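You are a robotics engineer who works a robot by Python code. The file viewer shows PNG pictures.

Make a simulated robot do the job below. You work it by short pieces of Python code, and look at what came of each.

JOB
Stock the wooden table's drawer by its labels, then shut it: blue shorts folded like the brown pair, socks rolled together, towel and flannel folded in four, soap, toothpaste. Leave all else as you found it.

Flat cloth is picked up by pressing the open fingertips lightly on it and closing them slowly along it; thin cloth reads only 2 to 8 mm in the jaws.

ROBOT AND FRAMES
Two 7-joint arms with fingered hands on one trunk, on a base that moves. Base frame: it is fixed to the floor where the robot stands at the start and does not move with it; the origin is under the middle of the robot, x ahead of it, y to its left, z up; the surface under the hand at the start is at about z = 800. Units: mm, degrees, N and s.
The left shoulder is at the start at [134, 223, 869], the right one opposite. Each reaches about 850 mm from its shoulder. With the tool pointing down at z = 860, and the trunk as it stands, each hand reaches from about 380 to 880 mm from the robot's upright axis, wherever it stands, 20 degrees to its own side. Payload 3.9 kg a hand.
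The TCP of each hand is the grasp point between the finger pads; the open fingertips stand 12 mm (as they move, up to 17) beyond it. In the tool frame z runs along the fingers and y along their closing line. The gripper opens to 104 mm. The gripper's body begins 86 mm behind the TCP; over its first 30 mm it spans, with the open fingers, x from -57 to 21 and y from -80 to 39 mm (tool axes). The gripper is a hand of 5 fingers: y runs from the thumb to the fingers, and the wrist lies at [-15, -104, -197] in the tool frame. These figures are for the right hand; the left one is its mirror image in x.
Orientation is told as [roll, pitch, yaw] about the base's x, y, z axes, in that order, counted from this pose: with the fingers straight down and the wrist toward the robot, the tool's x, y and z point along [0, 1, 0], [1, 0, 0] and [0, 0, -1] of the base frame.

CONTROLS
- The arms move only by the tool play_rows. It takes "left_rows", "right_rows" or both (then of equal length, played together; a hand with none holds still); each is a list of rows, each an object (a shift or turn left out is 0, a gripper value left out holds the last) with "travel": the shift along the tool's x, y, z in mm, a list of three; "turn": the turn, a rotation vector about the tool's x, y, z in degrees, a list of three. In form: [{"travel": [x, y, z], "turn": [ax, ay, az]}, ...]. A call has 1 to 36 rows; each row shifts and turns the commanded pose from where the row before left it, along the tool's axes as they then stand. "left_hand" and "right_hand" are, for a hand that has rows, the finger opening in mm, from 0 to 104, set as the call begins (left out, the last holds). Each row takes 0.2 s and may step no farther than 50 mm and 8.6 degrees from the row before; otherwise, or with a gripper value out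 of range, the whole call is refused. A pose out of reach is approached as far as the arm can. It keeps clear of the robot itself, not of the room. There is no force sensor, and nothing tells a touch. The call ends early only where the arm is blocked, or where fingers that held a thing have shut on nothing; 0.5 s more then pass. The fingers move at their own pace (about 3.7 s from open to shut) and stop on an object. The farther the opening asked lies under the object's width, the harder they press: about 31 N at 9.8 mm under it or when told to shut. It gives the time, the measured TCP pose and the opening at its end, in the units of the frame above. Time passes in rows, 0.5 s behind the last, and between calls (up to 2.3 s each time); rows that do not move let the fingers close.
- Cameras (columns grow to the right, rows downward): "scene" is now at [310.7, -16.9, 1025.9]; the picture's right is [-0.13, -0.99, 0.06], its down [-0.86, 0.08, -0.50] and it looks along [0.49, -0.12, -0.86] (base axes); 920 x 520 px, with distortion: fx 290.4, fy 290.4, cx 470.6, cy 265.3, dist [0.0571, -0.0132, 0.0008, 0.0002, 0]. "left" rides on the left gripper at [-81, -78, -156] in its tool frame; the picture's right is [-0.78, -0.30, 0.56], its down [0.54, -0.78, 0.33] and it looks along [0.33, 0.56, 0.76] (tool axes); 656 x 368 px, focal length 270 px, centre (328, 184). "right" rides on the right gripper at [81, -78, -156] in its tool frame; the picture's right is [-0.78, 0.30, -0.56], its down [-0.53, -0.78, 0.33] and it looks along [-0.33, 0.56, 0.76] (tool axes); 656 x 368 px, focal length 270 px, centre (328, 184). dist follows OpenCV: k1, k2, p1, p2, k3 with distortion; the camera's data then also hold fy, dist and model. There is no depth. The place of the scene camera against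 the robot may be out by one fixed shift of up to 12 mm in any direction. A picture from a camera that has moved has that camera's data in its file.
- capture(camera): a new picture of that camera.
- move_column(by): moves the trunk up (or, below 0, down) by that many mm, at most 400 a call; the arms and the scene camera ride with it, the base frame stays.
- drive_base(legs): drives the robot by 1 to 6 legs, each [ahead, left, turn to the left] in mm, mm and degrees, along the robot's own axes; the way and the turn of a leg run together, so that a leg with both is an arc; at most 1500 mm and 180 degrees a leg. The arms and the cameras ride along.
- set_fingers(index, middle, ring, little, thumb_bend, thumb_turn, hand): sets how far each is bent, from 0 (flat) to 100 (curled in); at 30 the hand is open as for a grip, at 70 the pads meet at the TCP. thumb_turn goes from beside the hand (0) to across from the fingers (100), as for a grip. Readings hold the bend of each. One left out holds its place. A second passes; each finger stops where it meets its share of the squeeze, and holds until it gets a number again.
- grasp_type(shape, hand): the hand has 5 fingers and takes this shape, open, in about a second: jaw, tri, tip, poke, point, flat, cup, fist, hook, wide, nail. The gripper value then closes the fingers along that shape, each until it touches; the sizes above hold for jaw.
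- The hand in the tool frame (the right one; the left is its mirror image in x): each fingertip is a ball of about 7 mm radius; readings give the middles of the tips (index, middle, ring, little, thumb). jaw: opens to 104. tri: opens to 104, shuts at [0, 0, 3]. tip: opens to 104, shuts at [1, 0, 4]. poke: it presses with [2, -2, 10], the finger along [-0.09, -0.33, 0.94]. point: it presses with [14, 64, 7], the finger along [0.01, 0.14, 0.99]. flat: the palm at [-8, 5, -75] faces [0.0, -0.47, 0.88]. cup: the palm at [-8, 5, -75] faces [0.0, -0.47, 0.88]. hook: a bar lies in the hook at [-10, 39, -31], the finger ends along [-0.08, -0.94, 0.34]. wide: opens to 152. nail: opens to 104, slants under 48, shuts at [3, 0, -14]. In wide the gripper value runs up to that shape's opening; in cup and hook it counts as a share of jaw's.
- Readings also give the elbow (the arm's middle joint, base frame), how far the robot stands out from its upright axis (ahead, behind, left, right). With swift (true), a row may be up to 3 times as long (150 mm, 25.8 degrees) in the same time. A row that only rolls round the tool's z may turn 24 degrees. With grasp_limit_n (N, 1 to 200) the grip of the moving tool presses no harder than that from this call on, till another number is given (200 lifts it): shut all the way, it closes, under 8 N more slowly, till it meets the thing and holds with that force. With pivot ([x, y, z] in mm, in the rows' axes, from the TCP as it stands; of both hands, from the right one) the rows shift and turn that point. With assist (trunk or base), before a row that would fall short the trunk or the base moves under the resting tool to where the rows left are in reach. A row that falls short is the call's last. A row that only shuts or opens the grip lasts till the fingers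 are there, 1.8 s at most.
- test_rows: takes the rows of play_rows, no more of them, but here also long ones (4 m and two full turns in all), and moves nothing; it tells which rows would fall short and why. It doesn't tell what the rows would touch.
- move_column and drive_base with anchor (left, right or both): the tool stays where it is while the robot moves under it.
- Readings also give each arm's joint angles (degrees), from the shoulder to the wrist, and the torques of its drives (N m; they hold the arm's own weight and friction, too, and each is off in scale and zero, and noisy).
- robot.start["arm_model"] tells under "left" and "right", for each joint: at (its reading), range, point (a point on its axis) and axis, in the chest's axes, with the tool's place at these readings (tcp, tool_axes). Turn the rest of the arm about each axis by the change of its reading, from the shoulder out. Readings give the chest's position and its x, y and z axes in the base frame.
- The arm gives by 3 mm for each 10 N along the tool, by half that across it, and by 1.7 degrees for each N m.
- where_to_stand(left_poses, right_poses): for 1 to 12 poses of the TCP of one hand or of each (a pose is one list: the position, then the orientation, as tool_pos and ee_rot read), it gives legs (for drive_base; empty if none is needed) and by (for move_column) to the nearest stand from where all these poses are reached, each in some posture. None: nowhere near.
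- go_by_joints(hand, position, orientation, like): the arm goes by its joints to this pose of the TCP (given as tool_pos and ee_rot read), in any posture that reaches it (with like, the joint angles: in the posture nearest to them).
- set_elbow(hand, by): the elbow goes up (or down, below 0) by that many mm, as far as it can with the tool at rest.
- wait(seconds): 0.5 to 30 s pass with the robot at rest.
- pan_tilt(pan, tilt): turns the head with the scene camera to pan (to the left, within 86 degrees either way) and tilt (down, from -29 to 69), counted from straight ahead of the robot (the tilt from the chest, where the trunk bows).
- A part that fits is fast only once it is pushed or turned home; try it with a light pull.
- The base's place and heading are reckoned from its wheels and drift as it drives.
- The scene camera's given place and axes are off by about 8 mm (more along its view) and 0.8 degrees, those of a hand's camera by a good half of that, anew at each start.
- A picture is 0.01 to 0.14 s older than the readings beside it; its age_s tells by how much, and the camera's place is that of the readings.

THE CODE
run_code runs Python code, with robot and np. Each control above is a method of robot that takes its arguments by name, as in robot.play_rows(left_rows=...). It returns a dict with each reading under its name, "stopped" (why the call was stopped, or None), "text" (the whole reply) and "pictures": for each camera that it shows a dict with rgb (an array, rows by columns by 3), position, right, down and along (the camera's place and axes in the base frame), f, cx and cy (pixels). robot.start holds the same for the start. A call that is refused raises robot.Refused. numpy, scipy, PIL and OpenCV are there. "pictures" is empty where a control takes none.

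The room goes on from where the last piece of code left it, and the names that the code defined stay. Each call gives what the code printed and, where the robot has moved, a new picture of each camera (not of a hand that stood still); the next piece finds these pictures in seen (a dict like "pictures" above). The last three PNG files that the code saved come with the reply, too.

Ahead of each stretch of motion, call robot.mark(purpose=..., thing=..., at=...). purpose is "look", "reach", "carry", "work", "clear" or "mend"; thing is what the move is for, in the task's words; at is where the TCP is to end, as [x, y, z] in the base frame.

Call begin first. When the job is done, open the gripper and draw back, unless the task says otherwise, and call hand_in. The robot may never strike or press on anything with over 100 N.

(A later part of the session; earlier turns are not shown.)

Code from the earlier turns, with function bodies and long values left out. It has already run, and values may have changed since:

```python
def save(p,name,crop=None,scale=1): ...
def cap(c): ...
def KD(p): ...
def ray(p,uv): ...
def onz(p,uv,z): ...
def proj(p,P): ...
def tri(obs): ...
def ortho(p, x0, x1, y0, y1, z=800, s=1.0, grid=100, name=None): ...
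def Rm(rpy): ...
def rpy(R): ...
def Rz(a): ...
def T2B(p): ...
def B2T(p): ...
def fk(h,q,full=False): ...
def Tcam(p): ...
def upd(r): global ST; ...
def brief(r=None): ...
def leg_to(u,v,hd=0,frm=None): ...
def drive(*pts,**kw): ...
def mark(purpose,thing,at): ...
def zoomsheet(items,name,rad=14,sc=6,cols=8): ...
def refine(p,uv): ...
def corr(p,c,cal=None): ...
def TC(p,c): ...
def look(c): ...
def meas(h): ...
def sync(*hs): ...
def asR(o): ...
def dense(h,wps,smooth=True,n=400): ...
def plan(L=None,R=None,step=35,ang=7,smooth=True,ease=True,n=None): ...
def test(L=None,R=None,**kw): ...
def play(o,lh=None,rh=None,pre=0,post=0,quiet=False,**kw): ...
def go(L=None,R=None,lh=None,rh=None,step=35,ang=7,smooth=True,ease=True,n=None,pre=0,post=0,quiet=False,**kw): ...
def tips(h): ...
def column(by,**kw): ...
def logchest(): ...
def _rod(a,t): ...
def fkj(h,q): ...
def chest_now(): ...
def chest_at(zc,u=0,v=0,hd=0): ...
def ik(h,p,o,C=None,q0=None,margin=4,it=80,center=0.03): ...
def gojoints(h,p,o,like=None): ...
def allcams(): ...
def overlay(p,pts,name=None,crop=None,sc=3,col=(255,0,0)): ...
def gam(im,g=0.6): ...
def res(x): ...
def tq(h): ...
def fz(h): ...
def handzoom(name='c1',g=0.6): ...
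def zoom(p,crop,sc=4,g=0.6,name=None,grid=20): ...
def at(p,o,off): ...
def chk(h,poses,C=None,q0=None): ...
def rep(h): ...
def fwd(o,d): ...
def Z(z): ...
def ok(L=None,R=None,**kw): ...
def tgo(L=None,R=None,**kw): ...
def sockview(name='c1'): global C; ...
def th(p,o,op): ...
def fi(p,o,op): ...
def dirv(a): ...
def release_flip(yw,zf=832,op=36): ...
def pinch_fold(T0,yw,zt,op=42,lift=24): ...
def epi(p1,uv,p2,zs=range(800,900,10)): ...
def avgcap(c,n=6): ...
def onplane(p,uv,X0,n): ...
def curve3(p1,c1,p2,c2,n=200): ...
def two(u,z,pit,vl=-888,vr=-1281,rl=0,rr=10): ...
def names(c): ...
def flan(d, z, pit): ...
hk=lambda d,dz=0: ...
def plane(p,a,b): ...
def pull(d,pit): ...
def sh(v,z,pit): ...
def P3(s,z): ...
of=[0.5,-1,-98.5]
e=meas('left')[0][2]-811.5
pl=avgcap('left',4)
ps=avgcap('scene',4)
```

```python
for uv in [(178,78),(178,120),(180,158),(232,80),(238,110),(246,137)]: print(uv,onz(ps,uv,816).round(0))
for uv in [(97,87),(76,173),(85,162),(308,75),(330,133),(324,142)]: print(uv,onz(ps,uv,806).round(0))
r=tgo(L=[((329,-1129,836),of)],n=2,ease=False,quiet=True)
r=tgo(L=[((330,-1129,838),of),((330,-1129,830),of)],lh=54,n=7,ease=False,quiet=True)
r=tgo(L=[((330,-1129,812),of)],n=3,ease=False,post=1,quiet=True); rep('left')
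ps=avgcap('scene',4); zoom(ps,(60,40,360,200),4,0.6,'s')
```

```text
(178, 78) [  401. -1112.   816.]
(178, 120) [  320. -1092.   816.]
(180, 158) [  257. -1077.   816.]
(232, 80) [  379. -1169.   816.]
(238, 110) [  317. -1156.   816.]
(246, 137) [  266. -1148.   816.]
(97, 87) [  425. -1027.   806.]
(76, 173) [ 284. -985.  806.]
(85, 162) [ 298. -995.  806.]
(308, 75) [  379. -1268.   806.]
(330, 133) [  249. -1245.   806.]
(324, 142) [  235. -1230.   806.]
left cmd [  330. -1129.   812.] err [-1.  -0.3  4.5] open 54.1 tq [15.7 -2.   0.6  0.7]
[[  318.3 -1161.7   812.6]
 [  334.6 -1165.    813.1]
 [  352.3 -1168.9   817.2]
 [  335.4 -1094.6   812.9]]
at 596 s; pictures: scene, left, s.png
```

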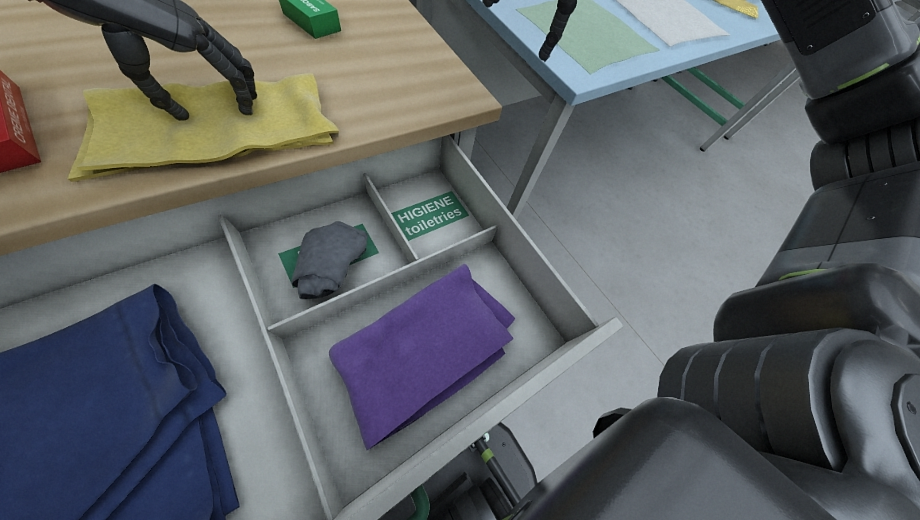

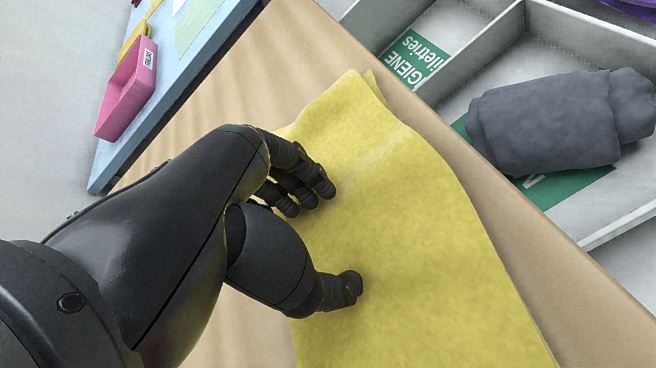

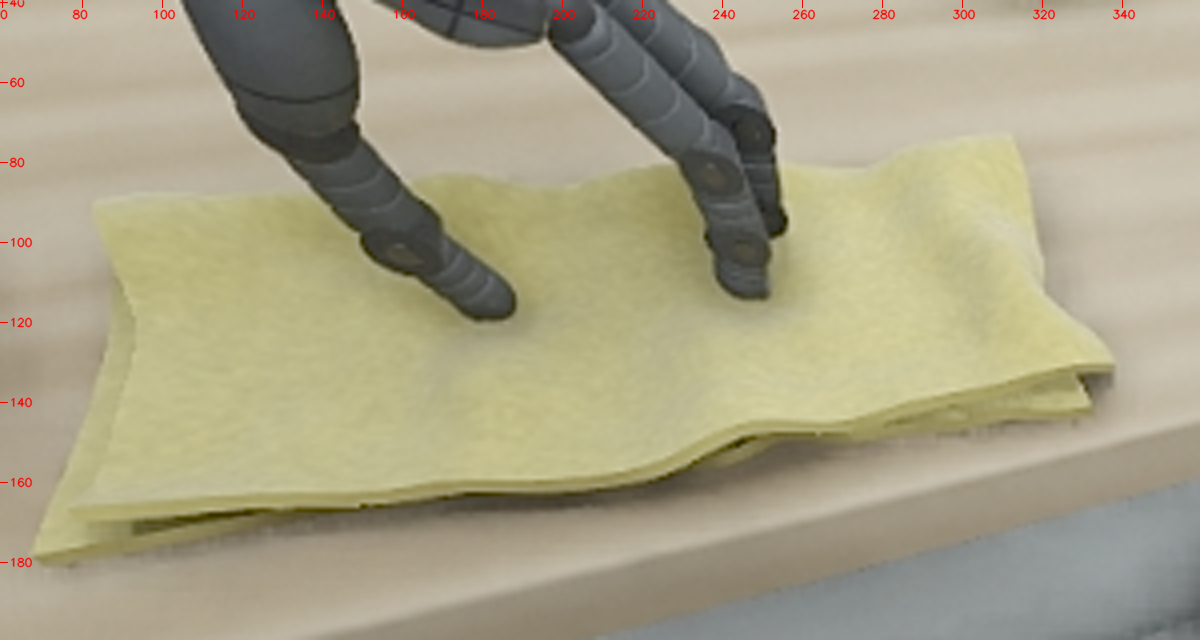

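```python
mark('work','flannel',(330,-1129,814))
r=tgo(L=[((330,-1129,813.5),of)],lh=0,n=9,ease=False,post=4); rep('left')
pl=avgcap('left',4); ps=avgcap('scene',4)
zoom(ps,(60,40,360,200),4,0.6,'s'); zoom(pl,(240,60,560,368),3,0.6,'l')
```

```text
left err [-1.7  0.   3.1]
t=600.7 stopped=None base(T)=[ -346.2 -1098.5] hd=-1.2 chest=[ -287.7 -1100.1   974. ] trunk=[-101.0, 290.0] out=[750.0, 450.0, 280.0, 610.0]
 left p=[  328.3 -1129.    816.6] o=[  0.8  -1.2 -98.5] open=0.0 elbow=[  79.2 -895.2  992. ] q=[112.   1. -91.  28. 129. -80. -72.]
 right p=[  198.6 -1510.4   930. ] o=[  0.1 -14.1  19.9] open=86.1 elbow=[ -206.7 -1645.9   976. ] q=[114.  83. -73. 102.  97. -62.  -1.]
left cmd [  330.  -1129.    813.5] err [-1.7  0.   3.1] open 0.0 tq [16.8 -1.3  1.1  0.6]
[[  322.6 -1126.5   814.4]
 [  340.6 -1130.    813.5]
 [  355.7 -1132.9   817.1]
 [  331.3 -1108.3   812.7]]
at 601 s; pictures: scene, left, s.png, l.png
```

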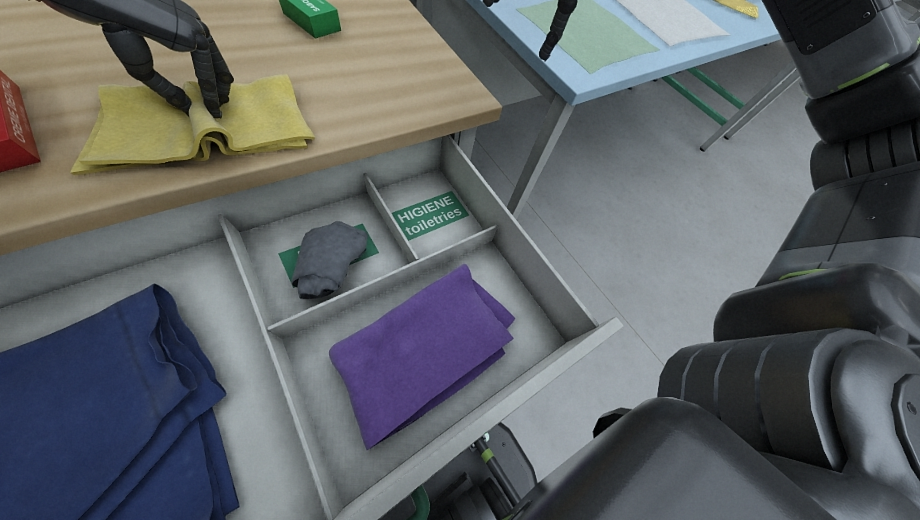

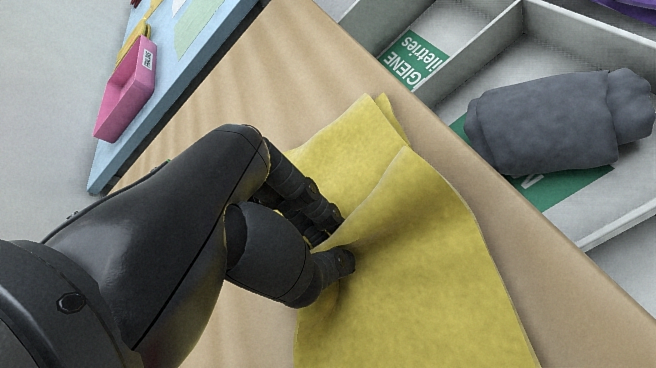

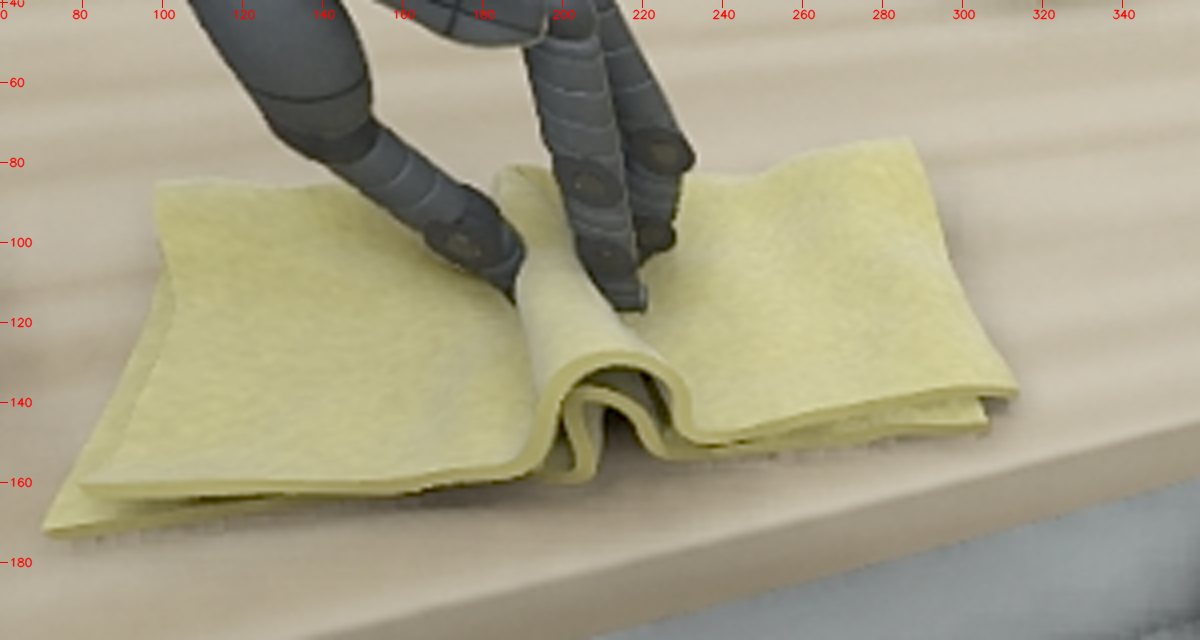

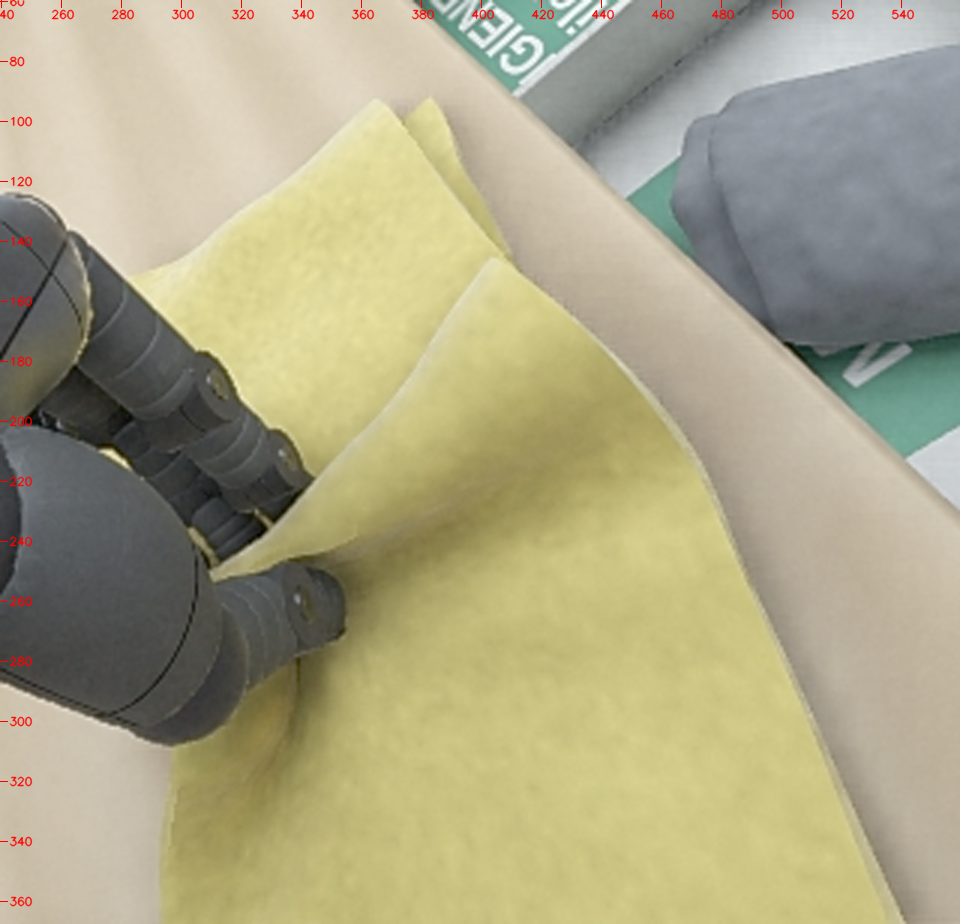

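```python
mark('work','flannel',(305,-1135,955))
r=tgo(L=[((328,-1129,850),[1,-3,-98.5]),((320,-1131,905),[2,-6,-98]),((305,-1135,955),[2,-8,-97])],step=20,post=1); rep('left')
pl=avgcap('left',4); ps=avgcap('scene',4); pr=avgcap('right',4)
zoom(ps,(40,0,360,200),4,0.6,'s'); zoom(pl,(240,60,560,368),3,0.6,'l')
```

```text
left err [-1.1  0.2 -0.9]
t=603.1 stopped=None base(T)=[ -346.2 -1098.5] hd=-1.2 chest=[ -286.4 -1100.2   973.6] trunk=[-101.0, 290.0] out=[720.0, 440.0, 300.0, 610.0]
 left p=[  303.9 -1134.8   954.1] o=[  2.   -8.1 -96.9] open=0.0 elbow=[  67.4 -863.5 1057. ] q=[124.   7. -89.  37. 137. -82. -63.]
 right p=[  199.3 -1510.6   929.4] o=[  0.2 -14.1  19.9] open=86.1 elbow=[ -206.7 -1645.9   976. ] q=[114.  83. -73. 102.  97. -62.  -1.]
left cmd [  305. -1135.   955.] err [-1.1  0.2 -0.9] open 0.0 tq [21.1 -1.   3.8 -0.1]
[[  298.  -1135.5   951. ]
 [  316.1 -1136.5   950.6]
 [  331.4 -1137.8   955.1]
 [  306.9 -1114.8   948.5]]
at 605 s; pictures: scene, left, s.png, l.png
```

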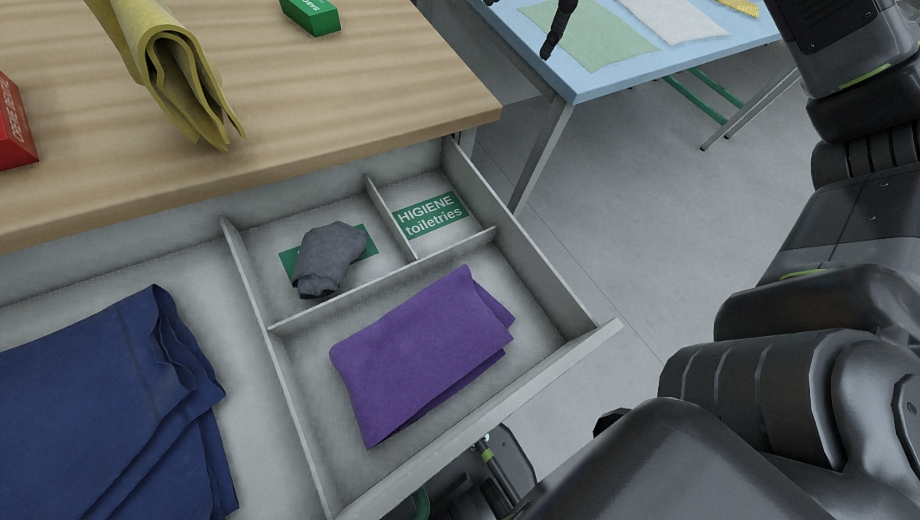

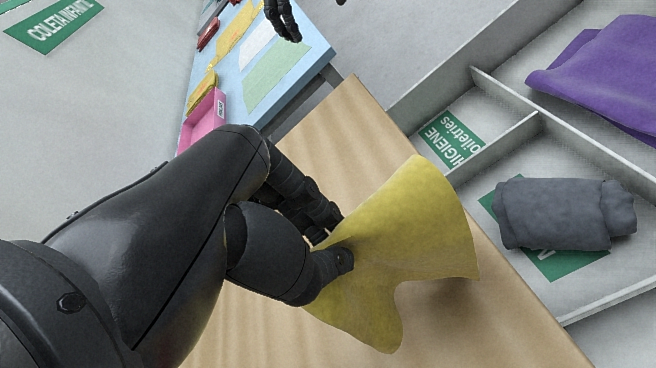

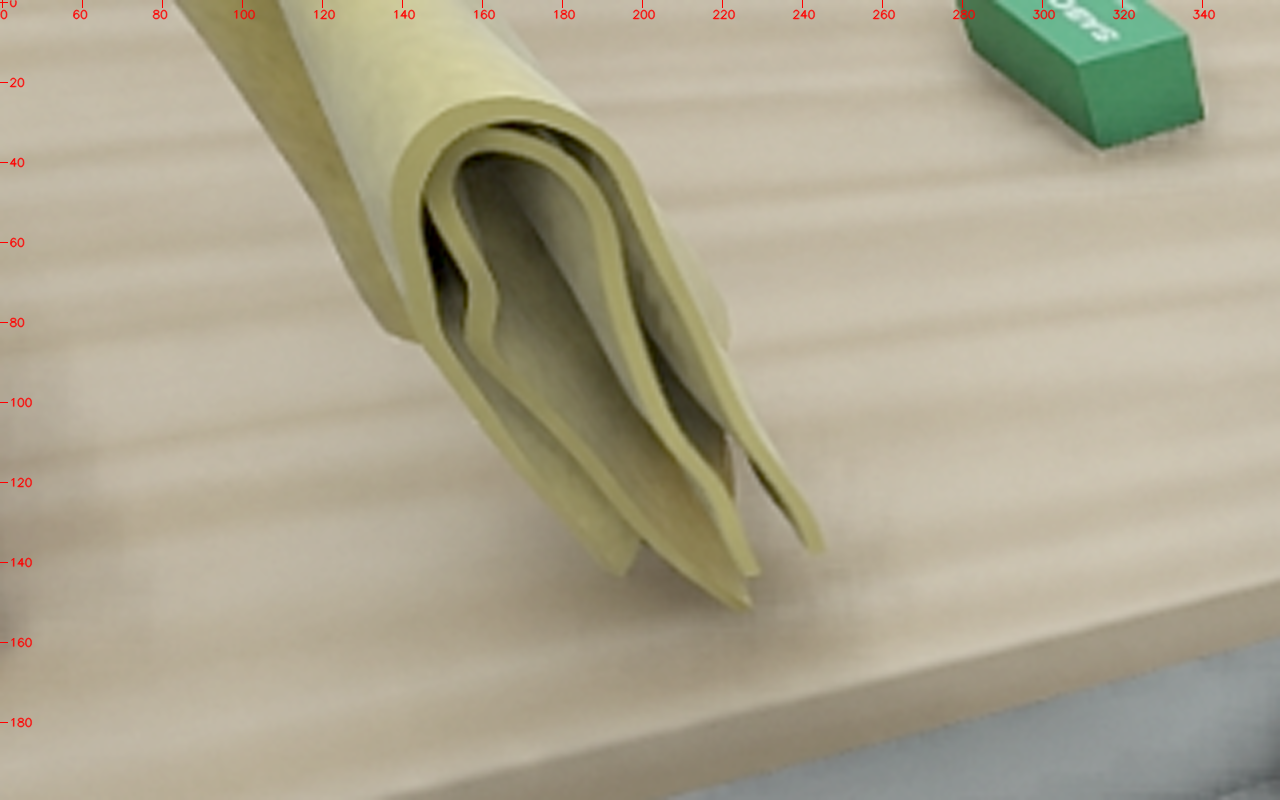

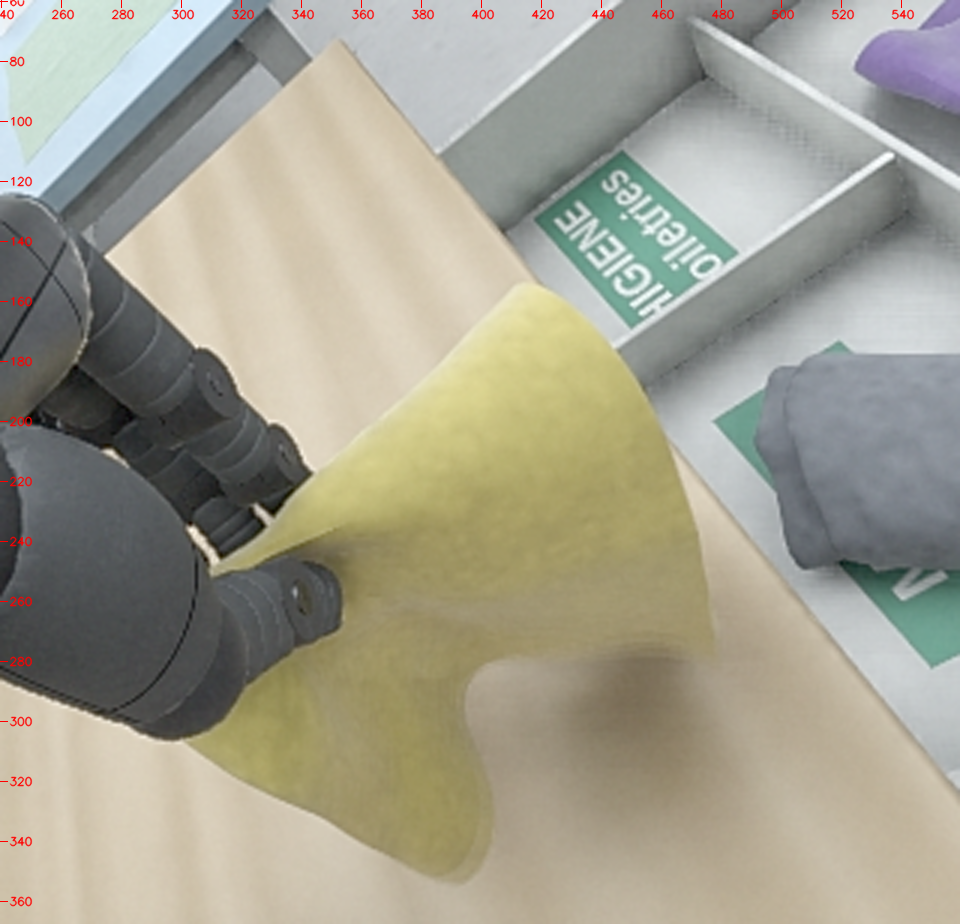

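```python
print(tri([(ps,(195,143)),(pl,(478,278))]), tri([(ps,(138,84)),(pl,(393,353))]), tri([(ps,(166,24)),(pl,(418,156))]))
pr=avgcap('right',3); save(gam(pr['rgb'],0.6),'r',scale=2)
path=[((200,-1170,958),[1,-10,-96]),((60,-1260,900),[0,-13,-94]),((-55,-1325,830),[0,-15,-91]),((-57,-1318,797),[0,-16,-90]),((-57,-1260,778),[0,-17,-90]),((-57,-1205,745),[0,-18,-90]),((-57,-1158,700),[0,-18,-90])]
chk('left',path)
```

```text
(array([  254.7, -1096.6,   829.2]), [3.4, 3.4]) (array([  349.5, -1076.2,   843.7]), [2.3, 2.3]) (array([  227.7, -1140.9,   953.8]), [1.8, 1.8])
   l [  200 -1170   958] [1, -10, -96] err 0.0 [111.  15. -62.  74. 111. -78. -32.] elb [  75. -814.  992.] wr [  226. -1035.  1134.]
   l [   60 -1260   900] [0, -13, -94] err 0.0 [104.  12. -67. 104.  93. -63.  -1.] elb [  80. -836.  952.] wr [   85. -1115.  1069.]
   l [  -55 -1325   830] [0, -15, -91] err 0.1 [101.   0. -80. 117.  64. -56.  32.] elb [  80. -901.  932.] wr [  -37. -1173.   993.]
   l [  -57 -1318   797] [0, -16, -90] err 0.0 [ 95.   2. -82. 120.  57. -55.  33.] elb [  75. -891.  896.] wr [  -42. -1163.   958.]
   l [  -57 -1260   778] [0, -17, -90] err 0.0 [ 89.  13. -81. 130.  55. -56.  29.] elb [  63. -828.  864.] wr [  -42. -1102.   936.]
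   l [  -57 -1205   745] [0, -18, -90] err 0.0 [ 80.  25. -81. 137.  53. -53.  21.] elb [  29. -759.  826.] wr [  -42. -1045.   900.]
   l [  -57 -1158   700] [0, -18, -90] err 0.0 [ 69.  37. -80. 139.  52. -48.   9.] elb [ -23. -701.  797.] wr [ -42. -998.  855.]
at 605 s; pictures: r.png
```

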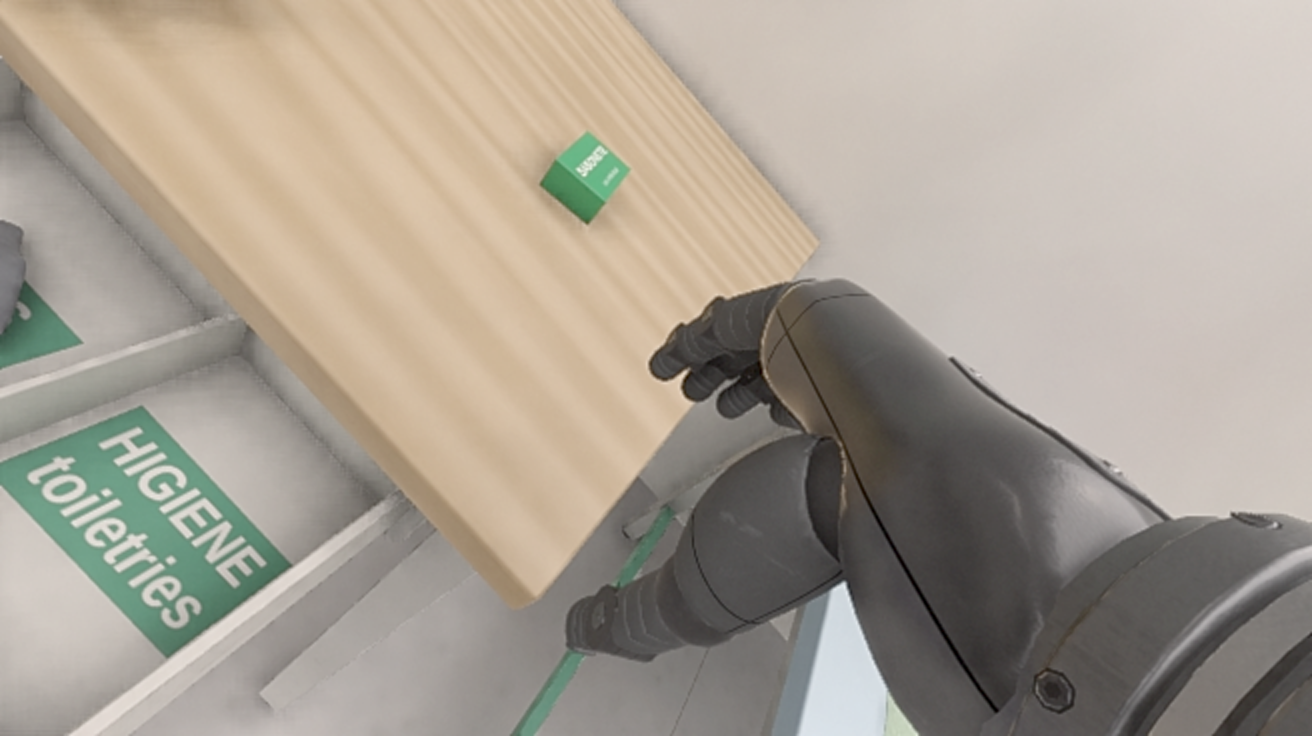

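```python
mark('carry','flannel',(-45,-1160,692))
r=tgo(L=[((200,-1175,958),[1,-10,-96]),((70,-1270,915),[0,-13,-94]),((-30,-1335,850),[0,-16,-92]),((-45,-1338,808),[0,-18,-91]),((-45,-1315,787),[0,-18,-90]),((-45,-1255,768),[0,-19,-90])],step=[35,35,32,22,18,18]); rep('left')
pl=avgcap('left',3); ps=avgcap('scene',4)
zoom(ps,(300,200,640,480),3,0.5,'s'); zoom(pl,(240,60,560,368),3,0.5,'l')
```

```text
left err [-0.2 -0.6 -1.6]
t=610.1 stopped=None base(T)=[ -346.2 -1098.5] hd=-1.2 chest=[ -287.4 -1100.7   973.1] trunk=[-101.0, 290.0] out=[620.0, 450.0, 280.0, 610.0]
 left p=[  -45.2 -1255.6   766.4] o=[  0.1 -18.8 -90. ] open=0.0 elbow=[   5.4 -919.4 1168. ] q=[ 148.   -4. -131.  129.  147.   25.  -26.]
 right p=[  199.  -1510.6   929.7] o=[  0.2 -14.1  19.9] open=86.1 elbow=[ -206.7 -1645.9   977. ] q=[118.  83. -77. 102.  97. -62.  -1.]
left cmd [  -45. -1255.   768.] err [-0.2 -0.6 -1.6] open 0.0 tq [10.8  2.9  2.6 -2.1]
[[  -50.9 -1258.1   763.2]
 [  -33.7 -1257.9   762.3]
 [  -17.1 -1255.2   765.2]
 [  -43.7 -1239.6   758.7]]
at 610 s; pictures: scene, left, s.png, l.png
```

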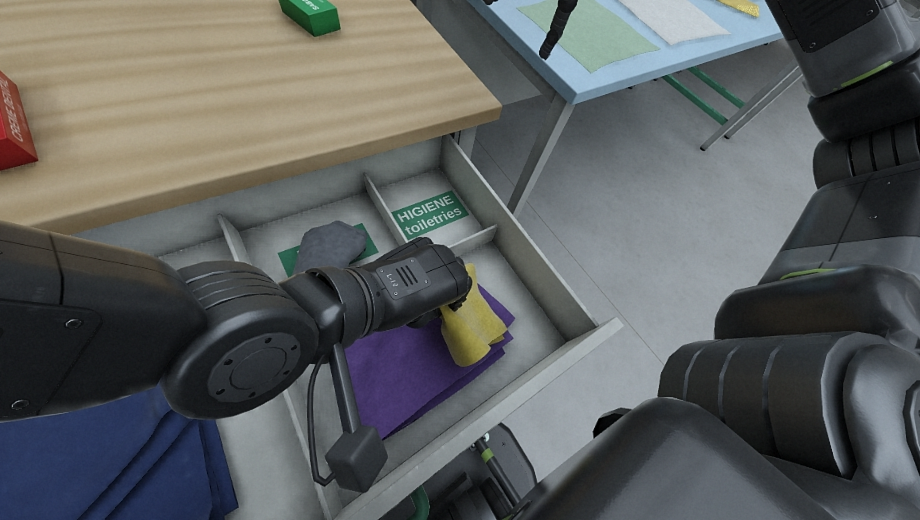

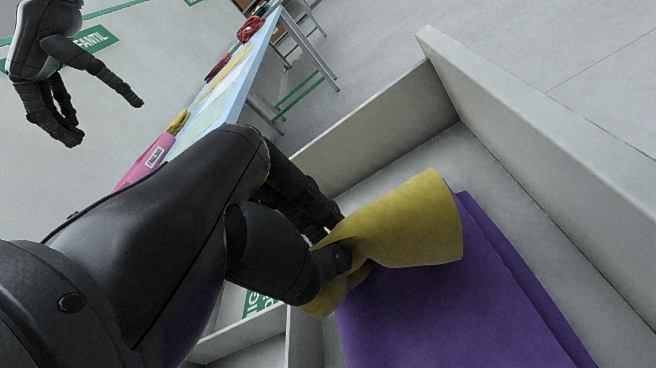

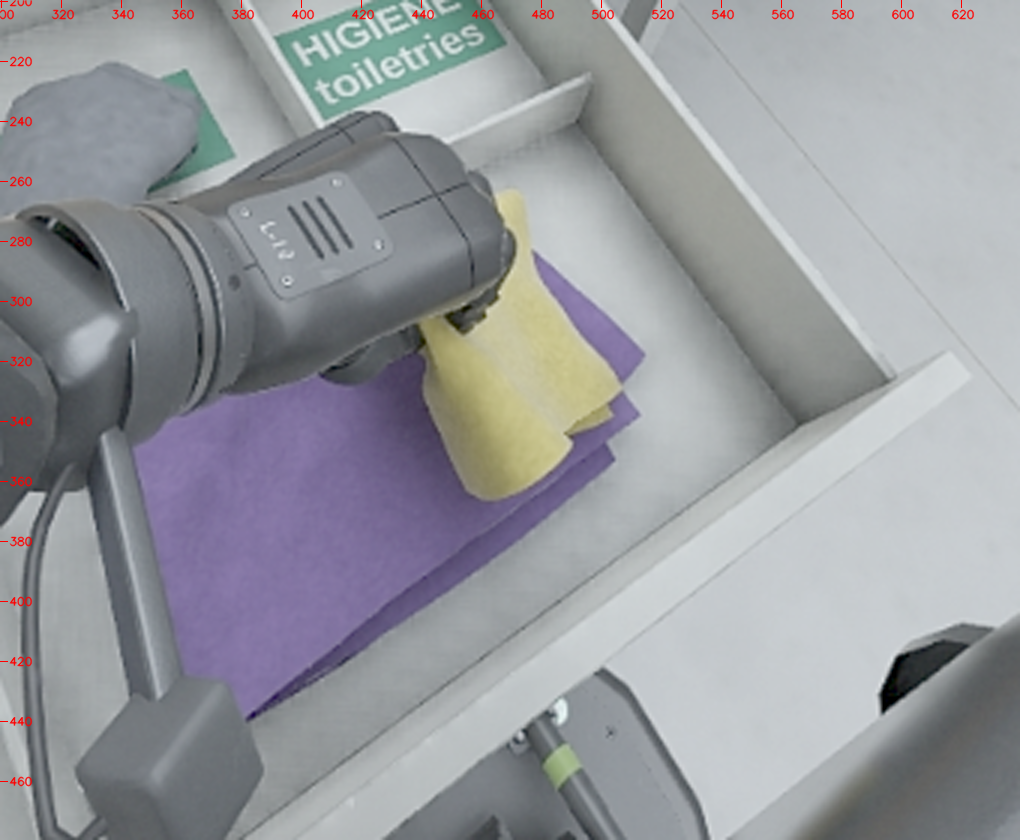

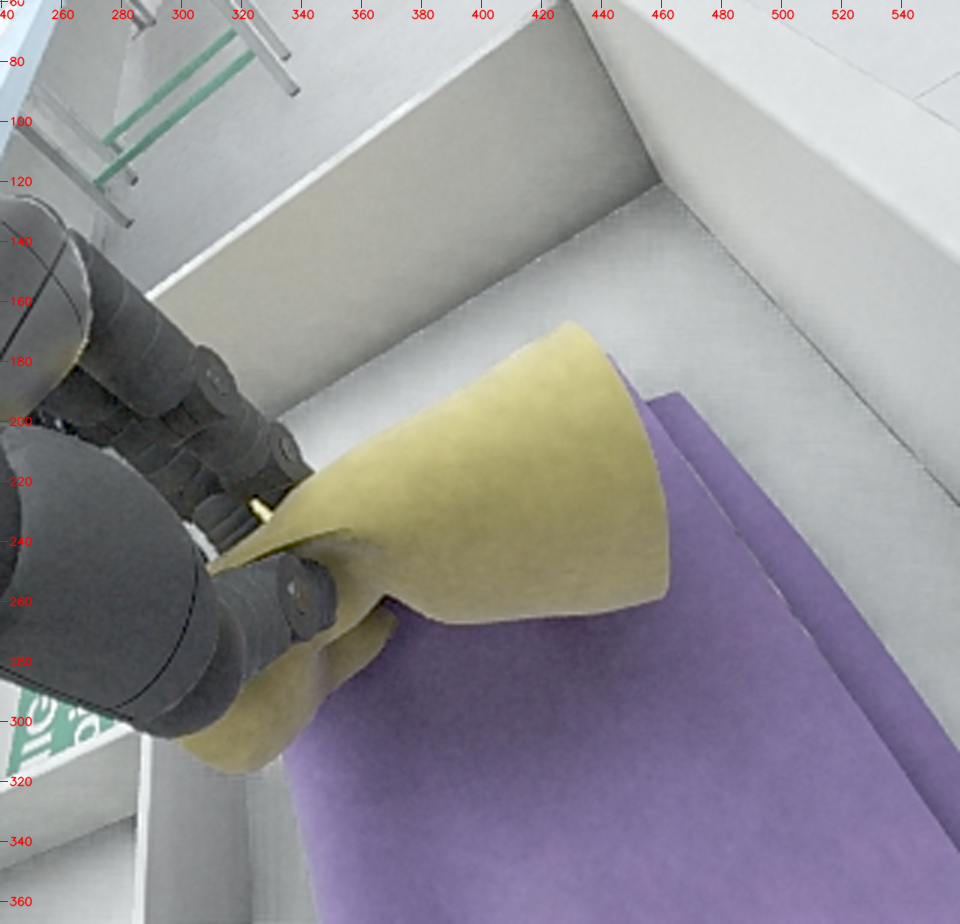

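```python
r=tgo(L=[((-45,-1208,738),[0,-20,-90]),((-45,-1168,695),[0,-21,-90])],step=20,post=1); rep('left')
pl=avgcap('left',3); ps=avgcap('scene',4)
zoom(ps,(300,200,640,480),3,0.5,'s'); zoom(pl,(240,60,560,368),3,0.5,'l')
```

```text
left err [-0.7 -1.5 -0.2]
t=612.0 stopped=None base(T)=[ -346.2 -1098.6] hd=-1.2 chest=[ -287.6 -1100.2   973.6] trunk=[-101.0, 290.0] out=[620.0, 450.0, 350.0, 610.0]
 left p=[  -45.7 -1169.5   694.8] o=[ -0.1 -21.2 -89.7] open=0.0 elbow=[  58.4 -824.3 1072. ] q=[ 130.   12. -143.  136.  139.   30.  -47.]
 right p=[  198.9 -1510.7   929.8] o=[  0.2 -14.1  19.9] open=86.1 elbow=[ -206.7 -1645.9   978. ] q=[118.  83. -77. 102.  97. -62.  -1.]
left cmd [  -45. -1168.   695.] err [-0.7 -1.5 -0.2] open 0.0 tq [11.8 -0.4  1.   1.2]
[[  -51.4 -1172.1   691.7]
 [  -34.2 -1171.8   690.8]
 [  -18.1 -1170.7   694.4]
 [  -44.3 -1153.8   686.5]]
at 612 s; pictures: scene, left, s.png, l.png
```

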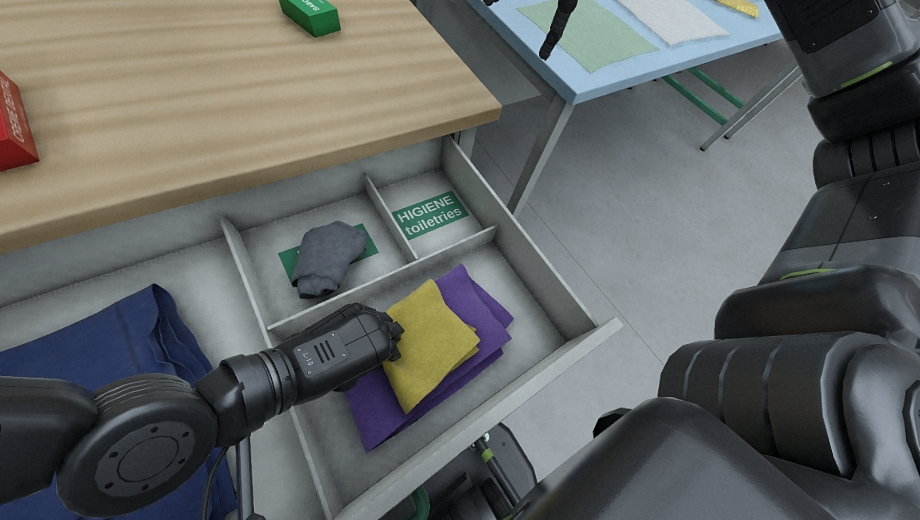

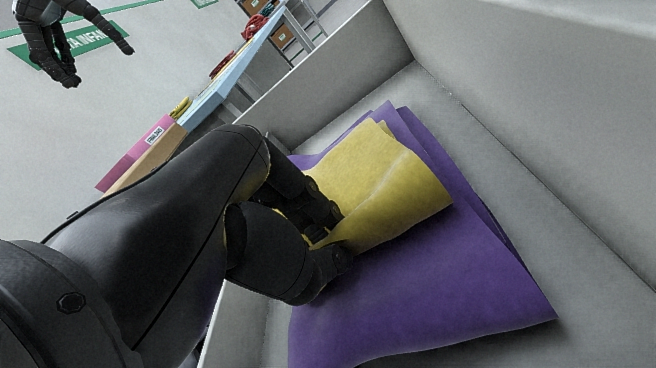

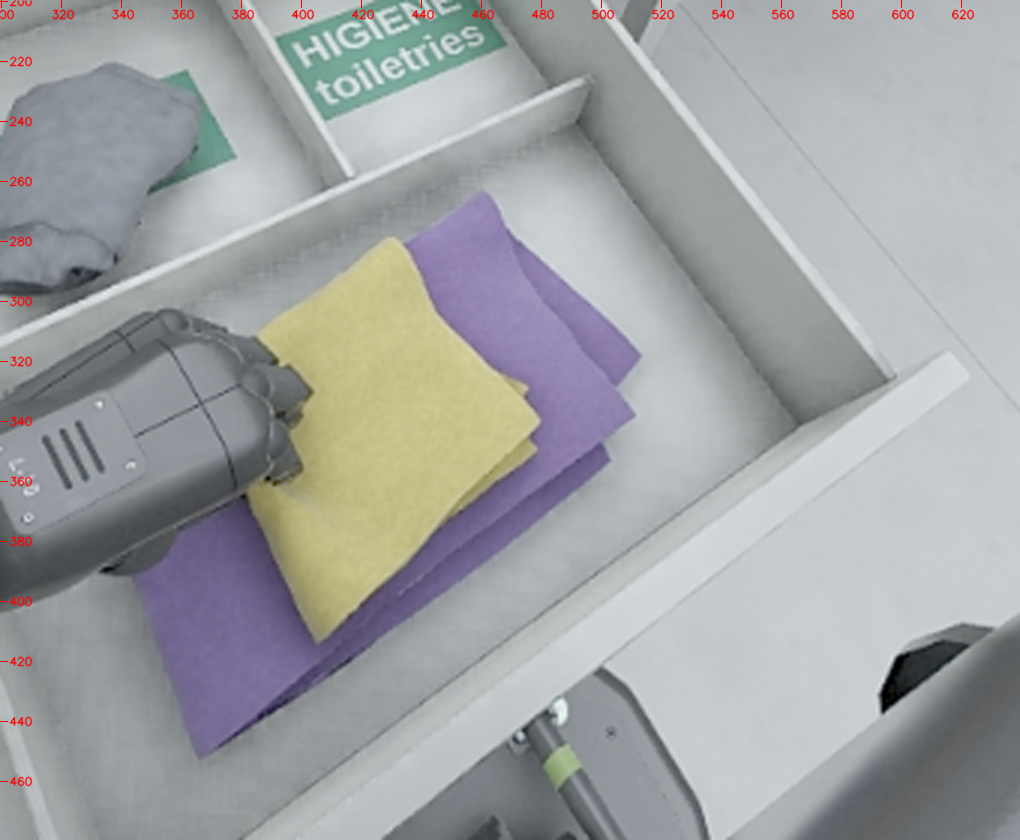

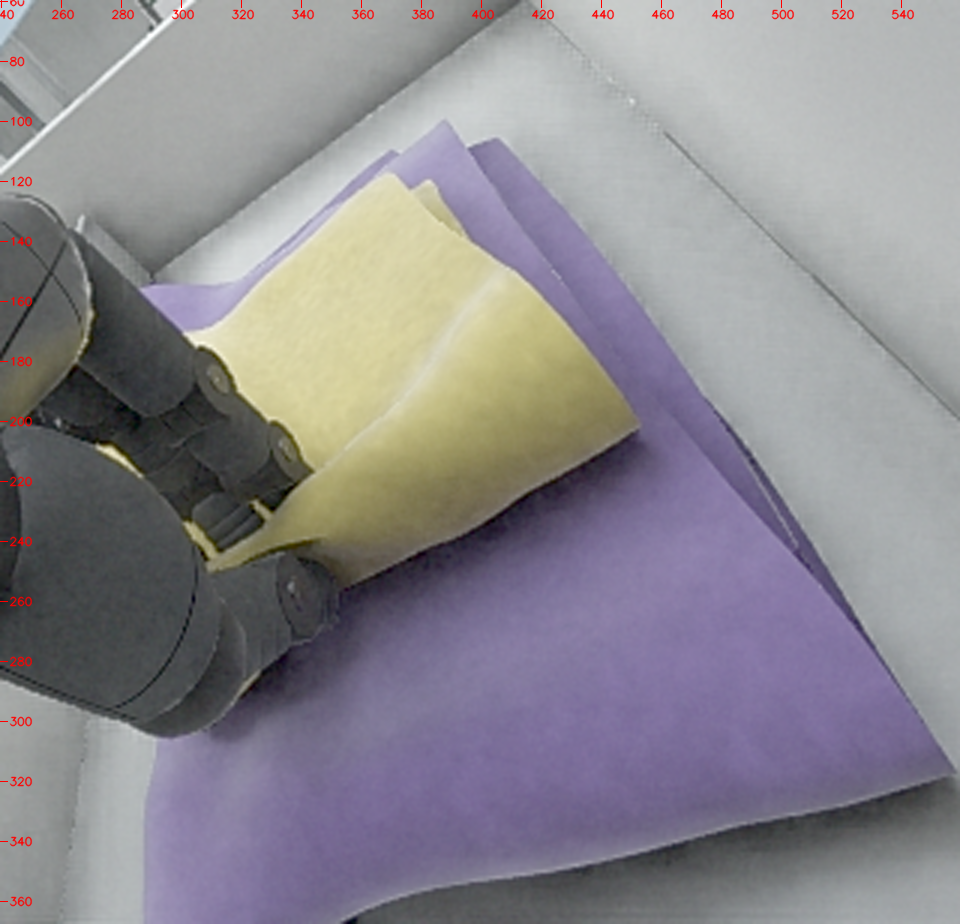

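```python
mark('clear','flannel',(-40,-1150,790))
r=tgo(L=[((-45,-1160,701),[0,-20,-90])],lh=40,n=7,ease=False,quiet=True); rep('left')
r=tgo(L=[((-45,-1152,735),[0,-18,-90]),((-25,-1120,810),[4,-14,-90]),((90,-1030,885),[12,-9,-90]),((200,-960,905),[20,-6,-90])],lh=62,step=38); rep('left')
ps=avgcap('scene',6); pl=avgcap('left',4); pr=avgcap('right',5)
zoom(ps,(300,200,640,480),3,0.5,'s')
```

```text
left cmd [  -45. -1160.   701.] err [ 0.2 -0.8 -1. ] open 41.3 tq [12.7 -0.3  3.6  1.9]
[[  -50.8 -1187.3   704.7]
 [  -34.1 -1188.3   707. ]
 [  -17.4 -1187.7   709.7]
 [  -44.6 -1135.7   688.3]]
left err [-1.3  0.2 -0.9]
t=617.0 stopped=None base(T)=[ -346.2 -1098.5] hd=-1.2 chest=[ -288.  -1099.    974.6] trunk=[-101.0, 290.0] out=[620.0, 450.0, 560.0, 610.0]
 left p=[ 198.7 -959.8  904.1] o=[ 20.   -6.  -89.9] open=61.1 elbow=[ -70.8 -619.9 1070. ] q=[ 141.   55. -112.  106.  128.  -48.  -54.]
 right p=[  198.9 -1510.2   929.8] o=[  0.1 -14.1  19.9] open=86.1 elbow=[ -207.9 -1646.7   978. ] q=[118.  83. -77. 102.  97. -62.  -1.]
left cmd [ 200. -960.  905.] err [-1.3  0.2 -0.9] open 61.1 tq [13.8 -4.3  5.3 -1.6]
[[ 194.7 -998.2  901.8]
 [ 211.2 -995.7  908.8]
 [ 225.  -997.7  917.8]
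 [ 199.2 -920.7  897.4]]
at 617 s; pictures: scene, left, s.png
```

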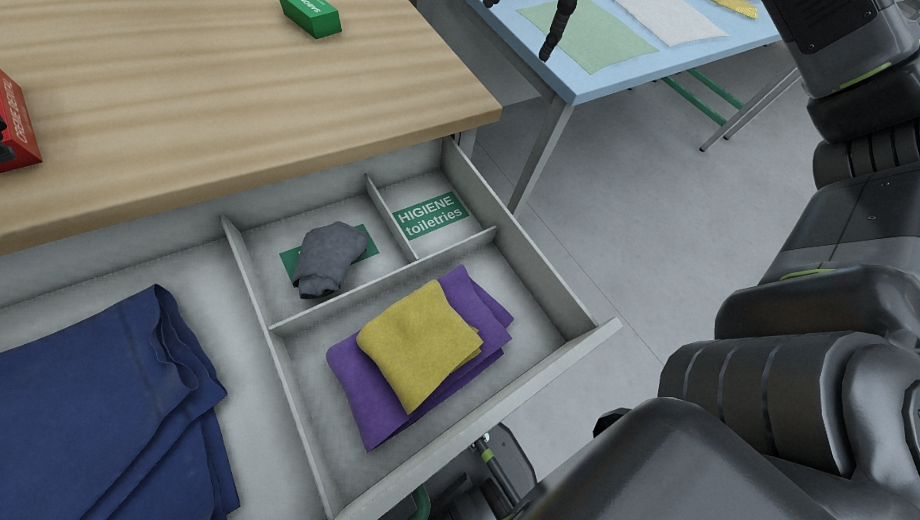

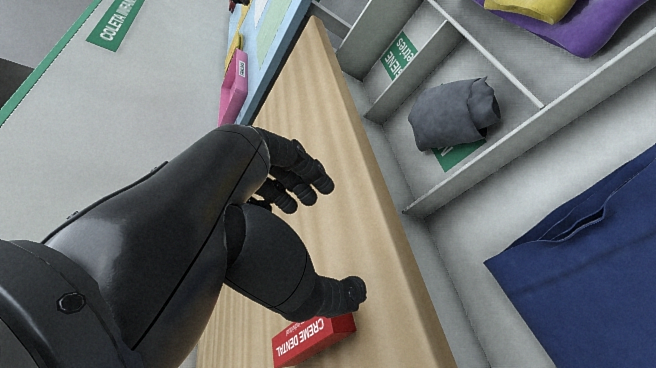

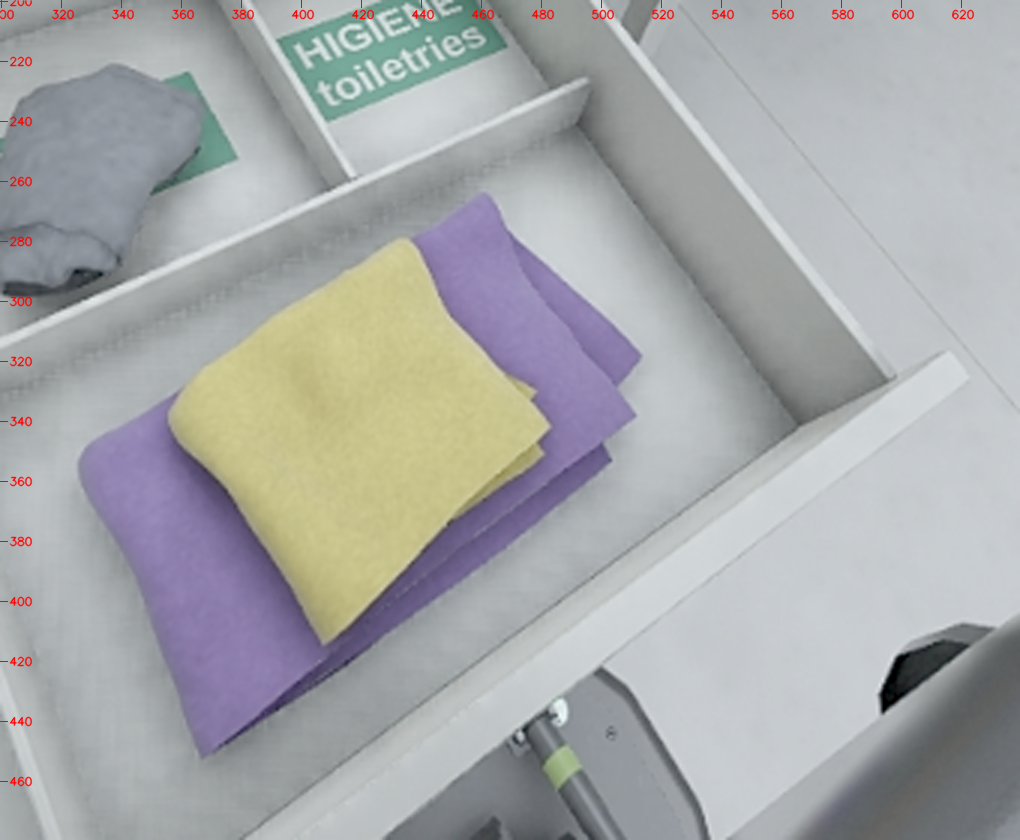

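```python
zoom(pr,(260,55,330,120),14,0.6,'a',grid=5)
zoom(pl,(260,300,370,368),10,0.6,'b',grid=10)
zoom(pr,(0,130,260,368),4,0.6,'c',grid=20)
```

```text
at 617 s; pictures: a.png, b.png, c.png
```

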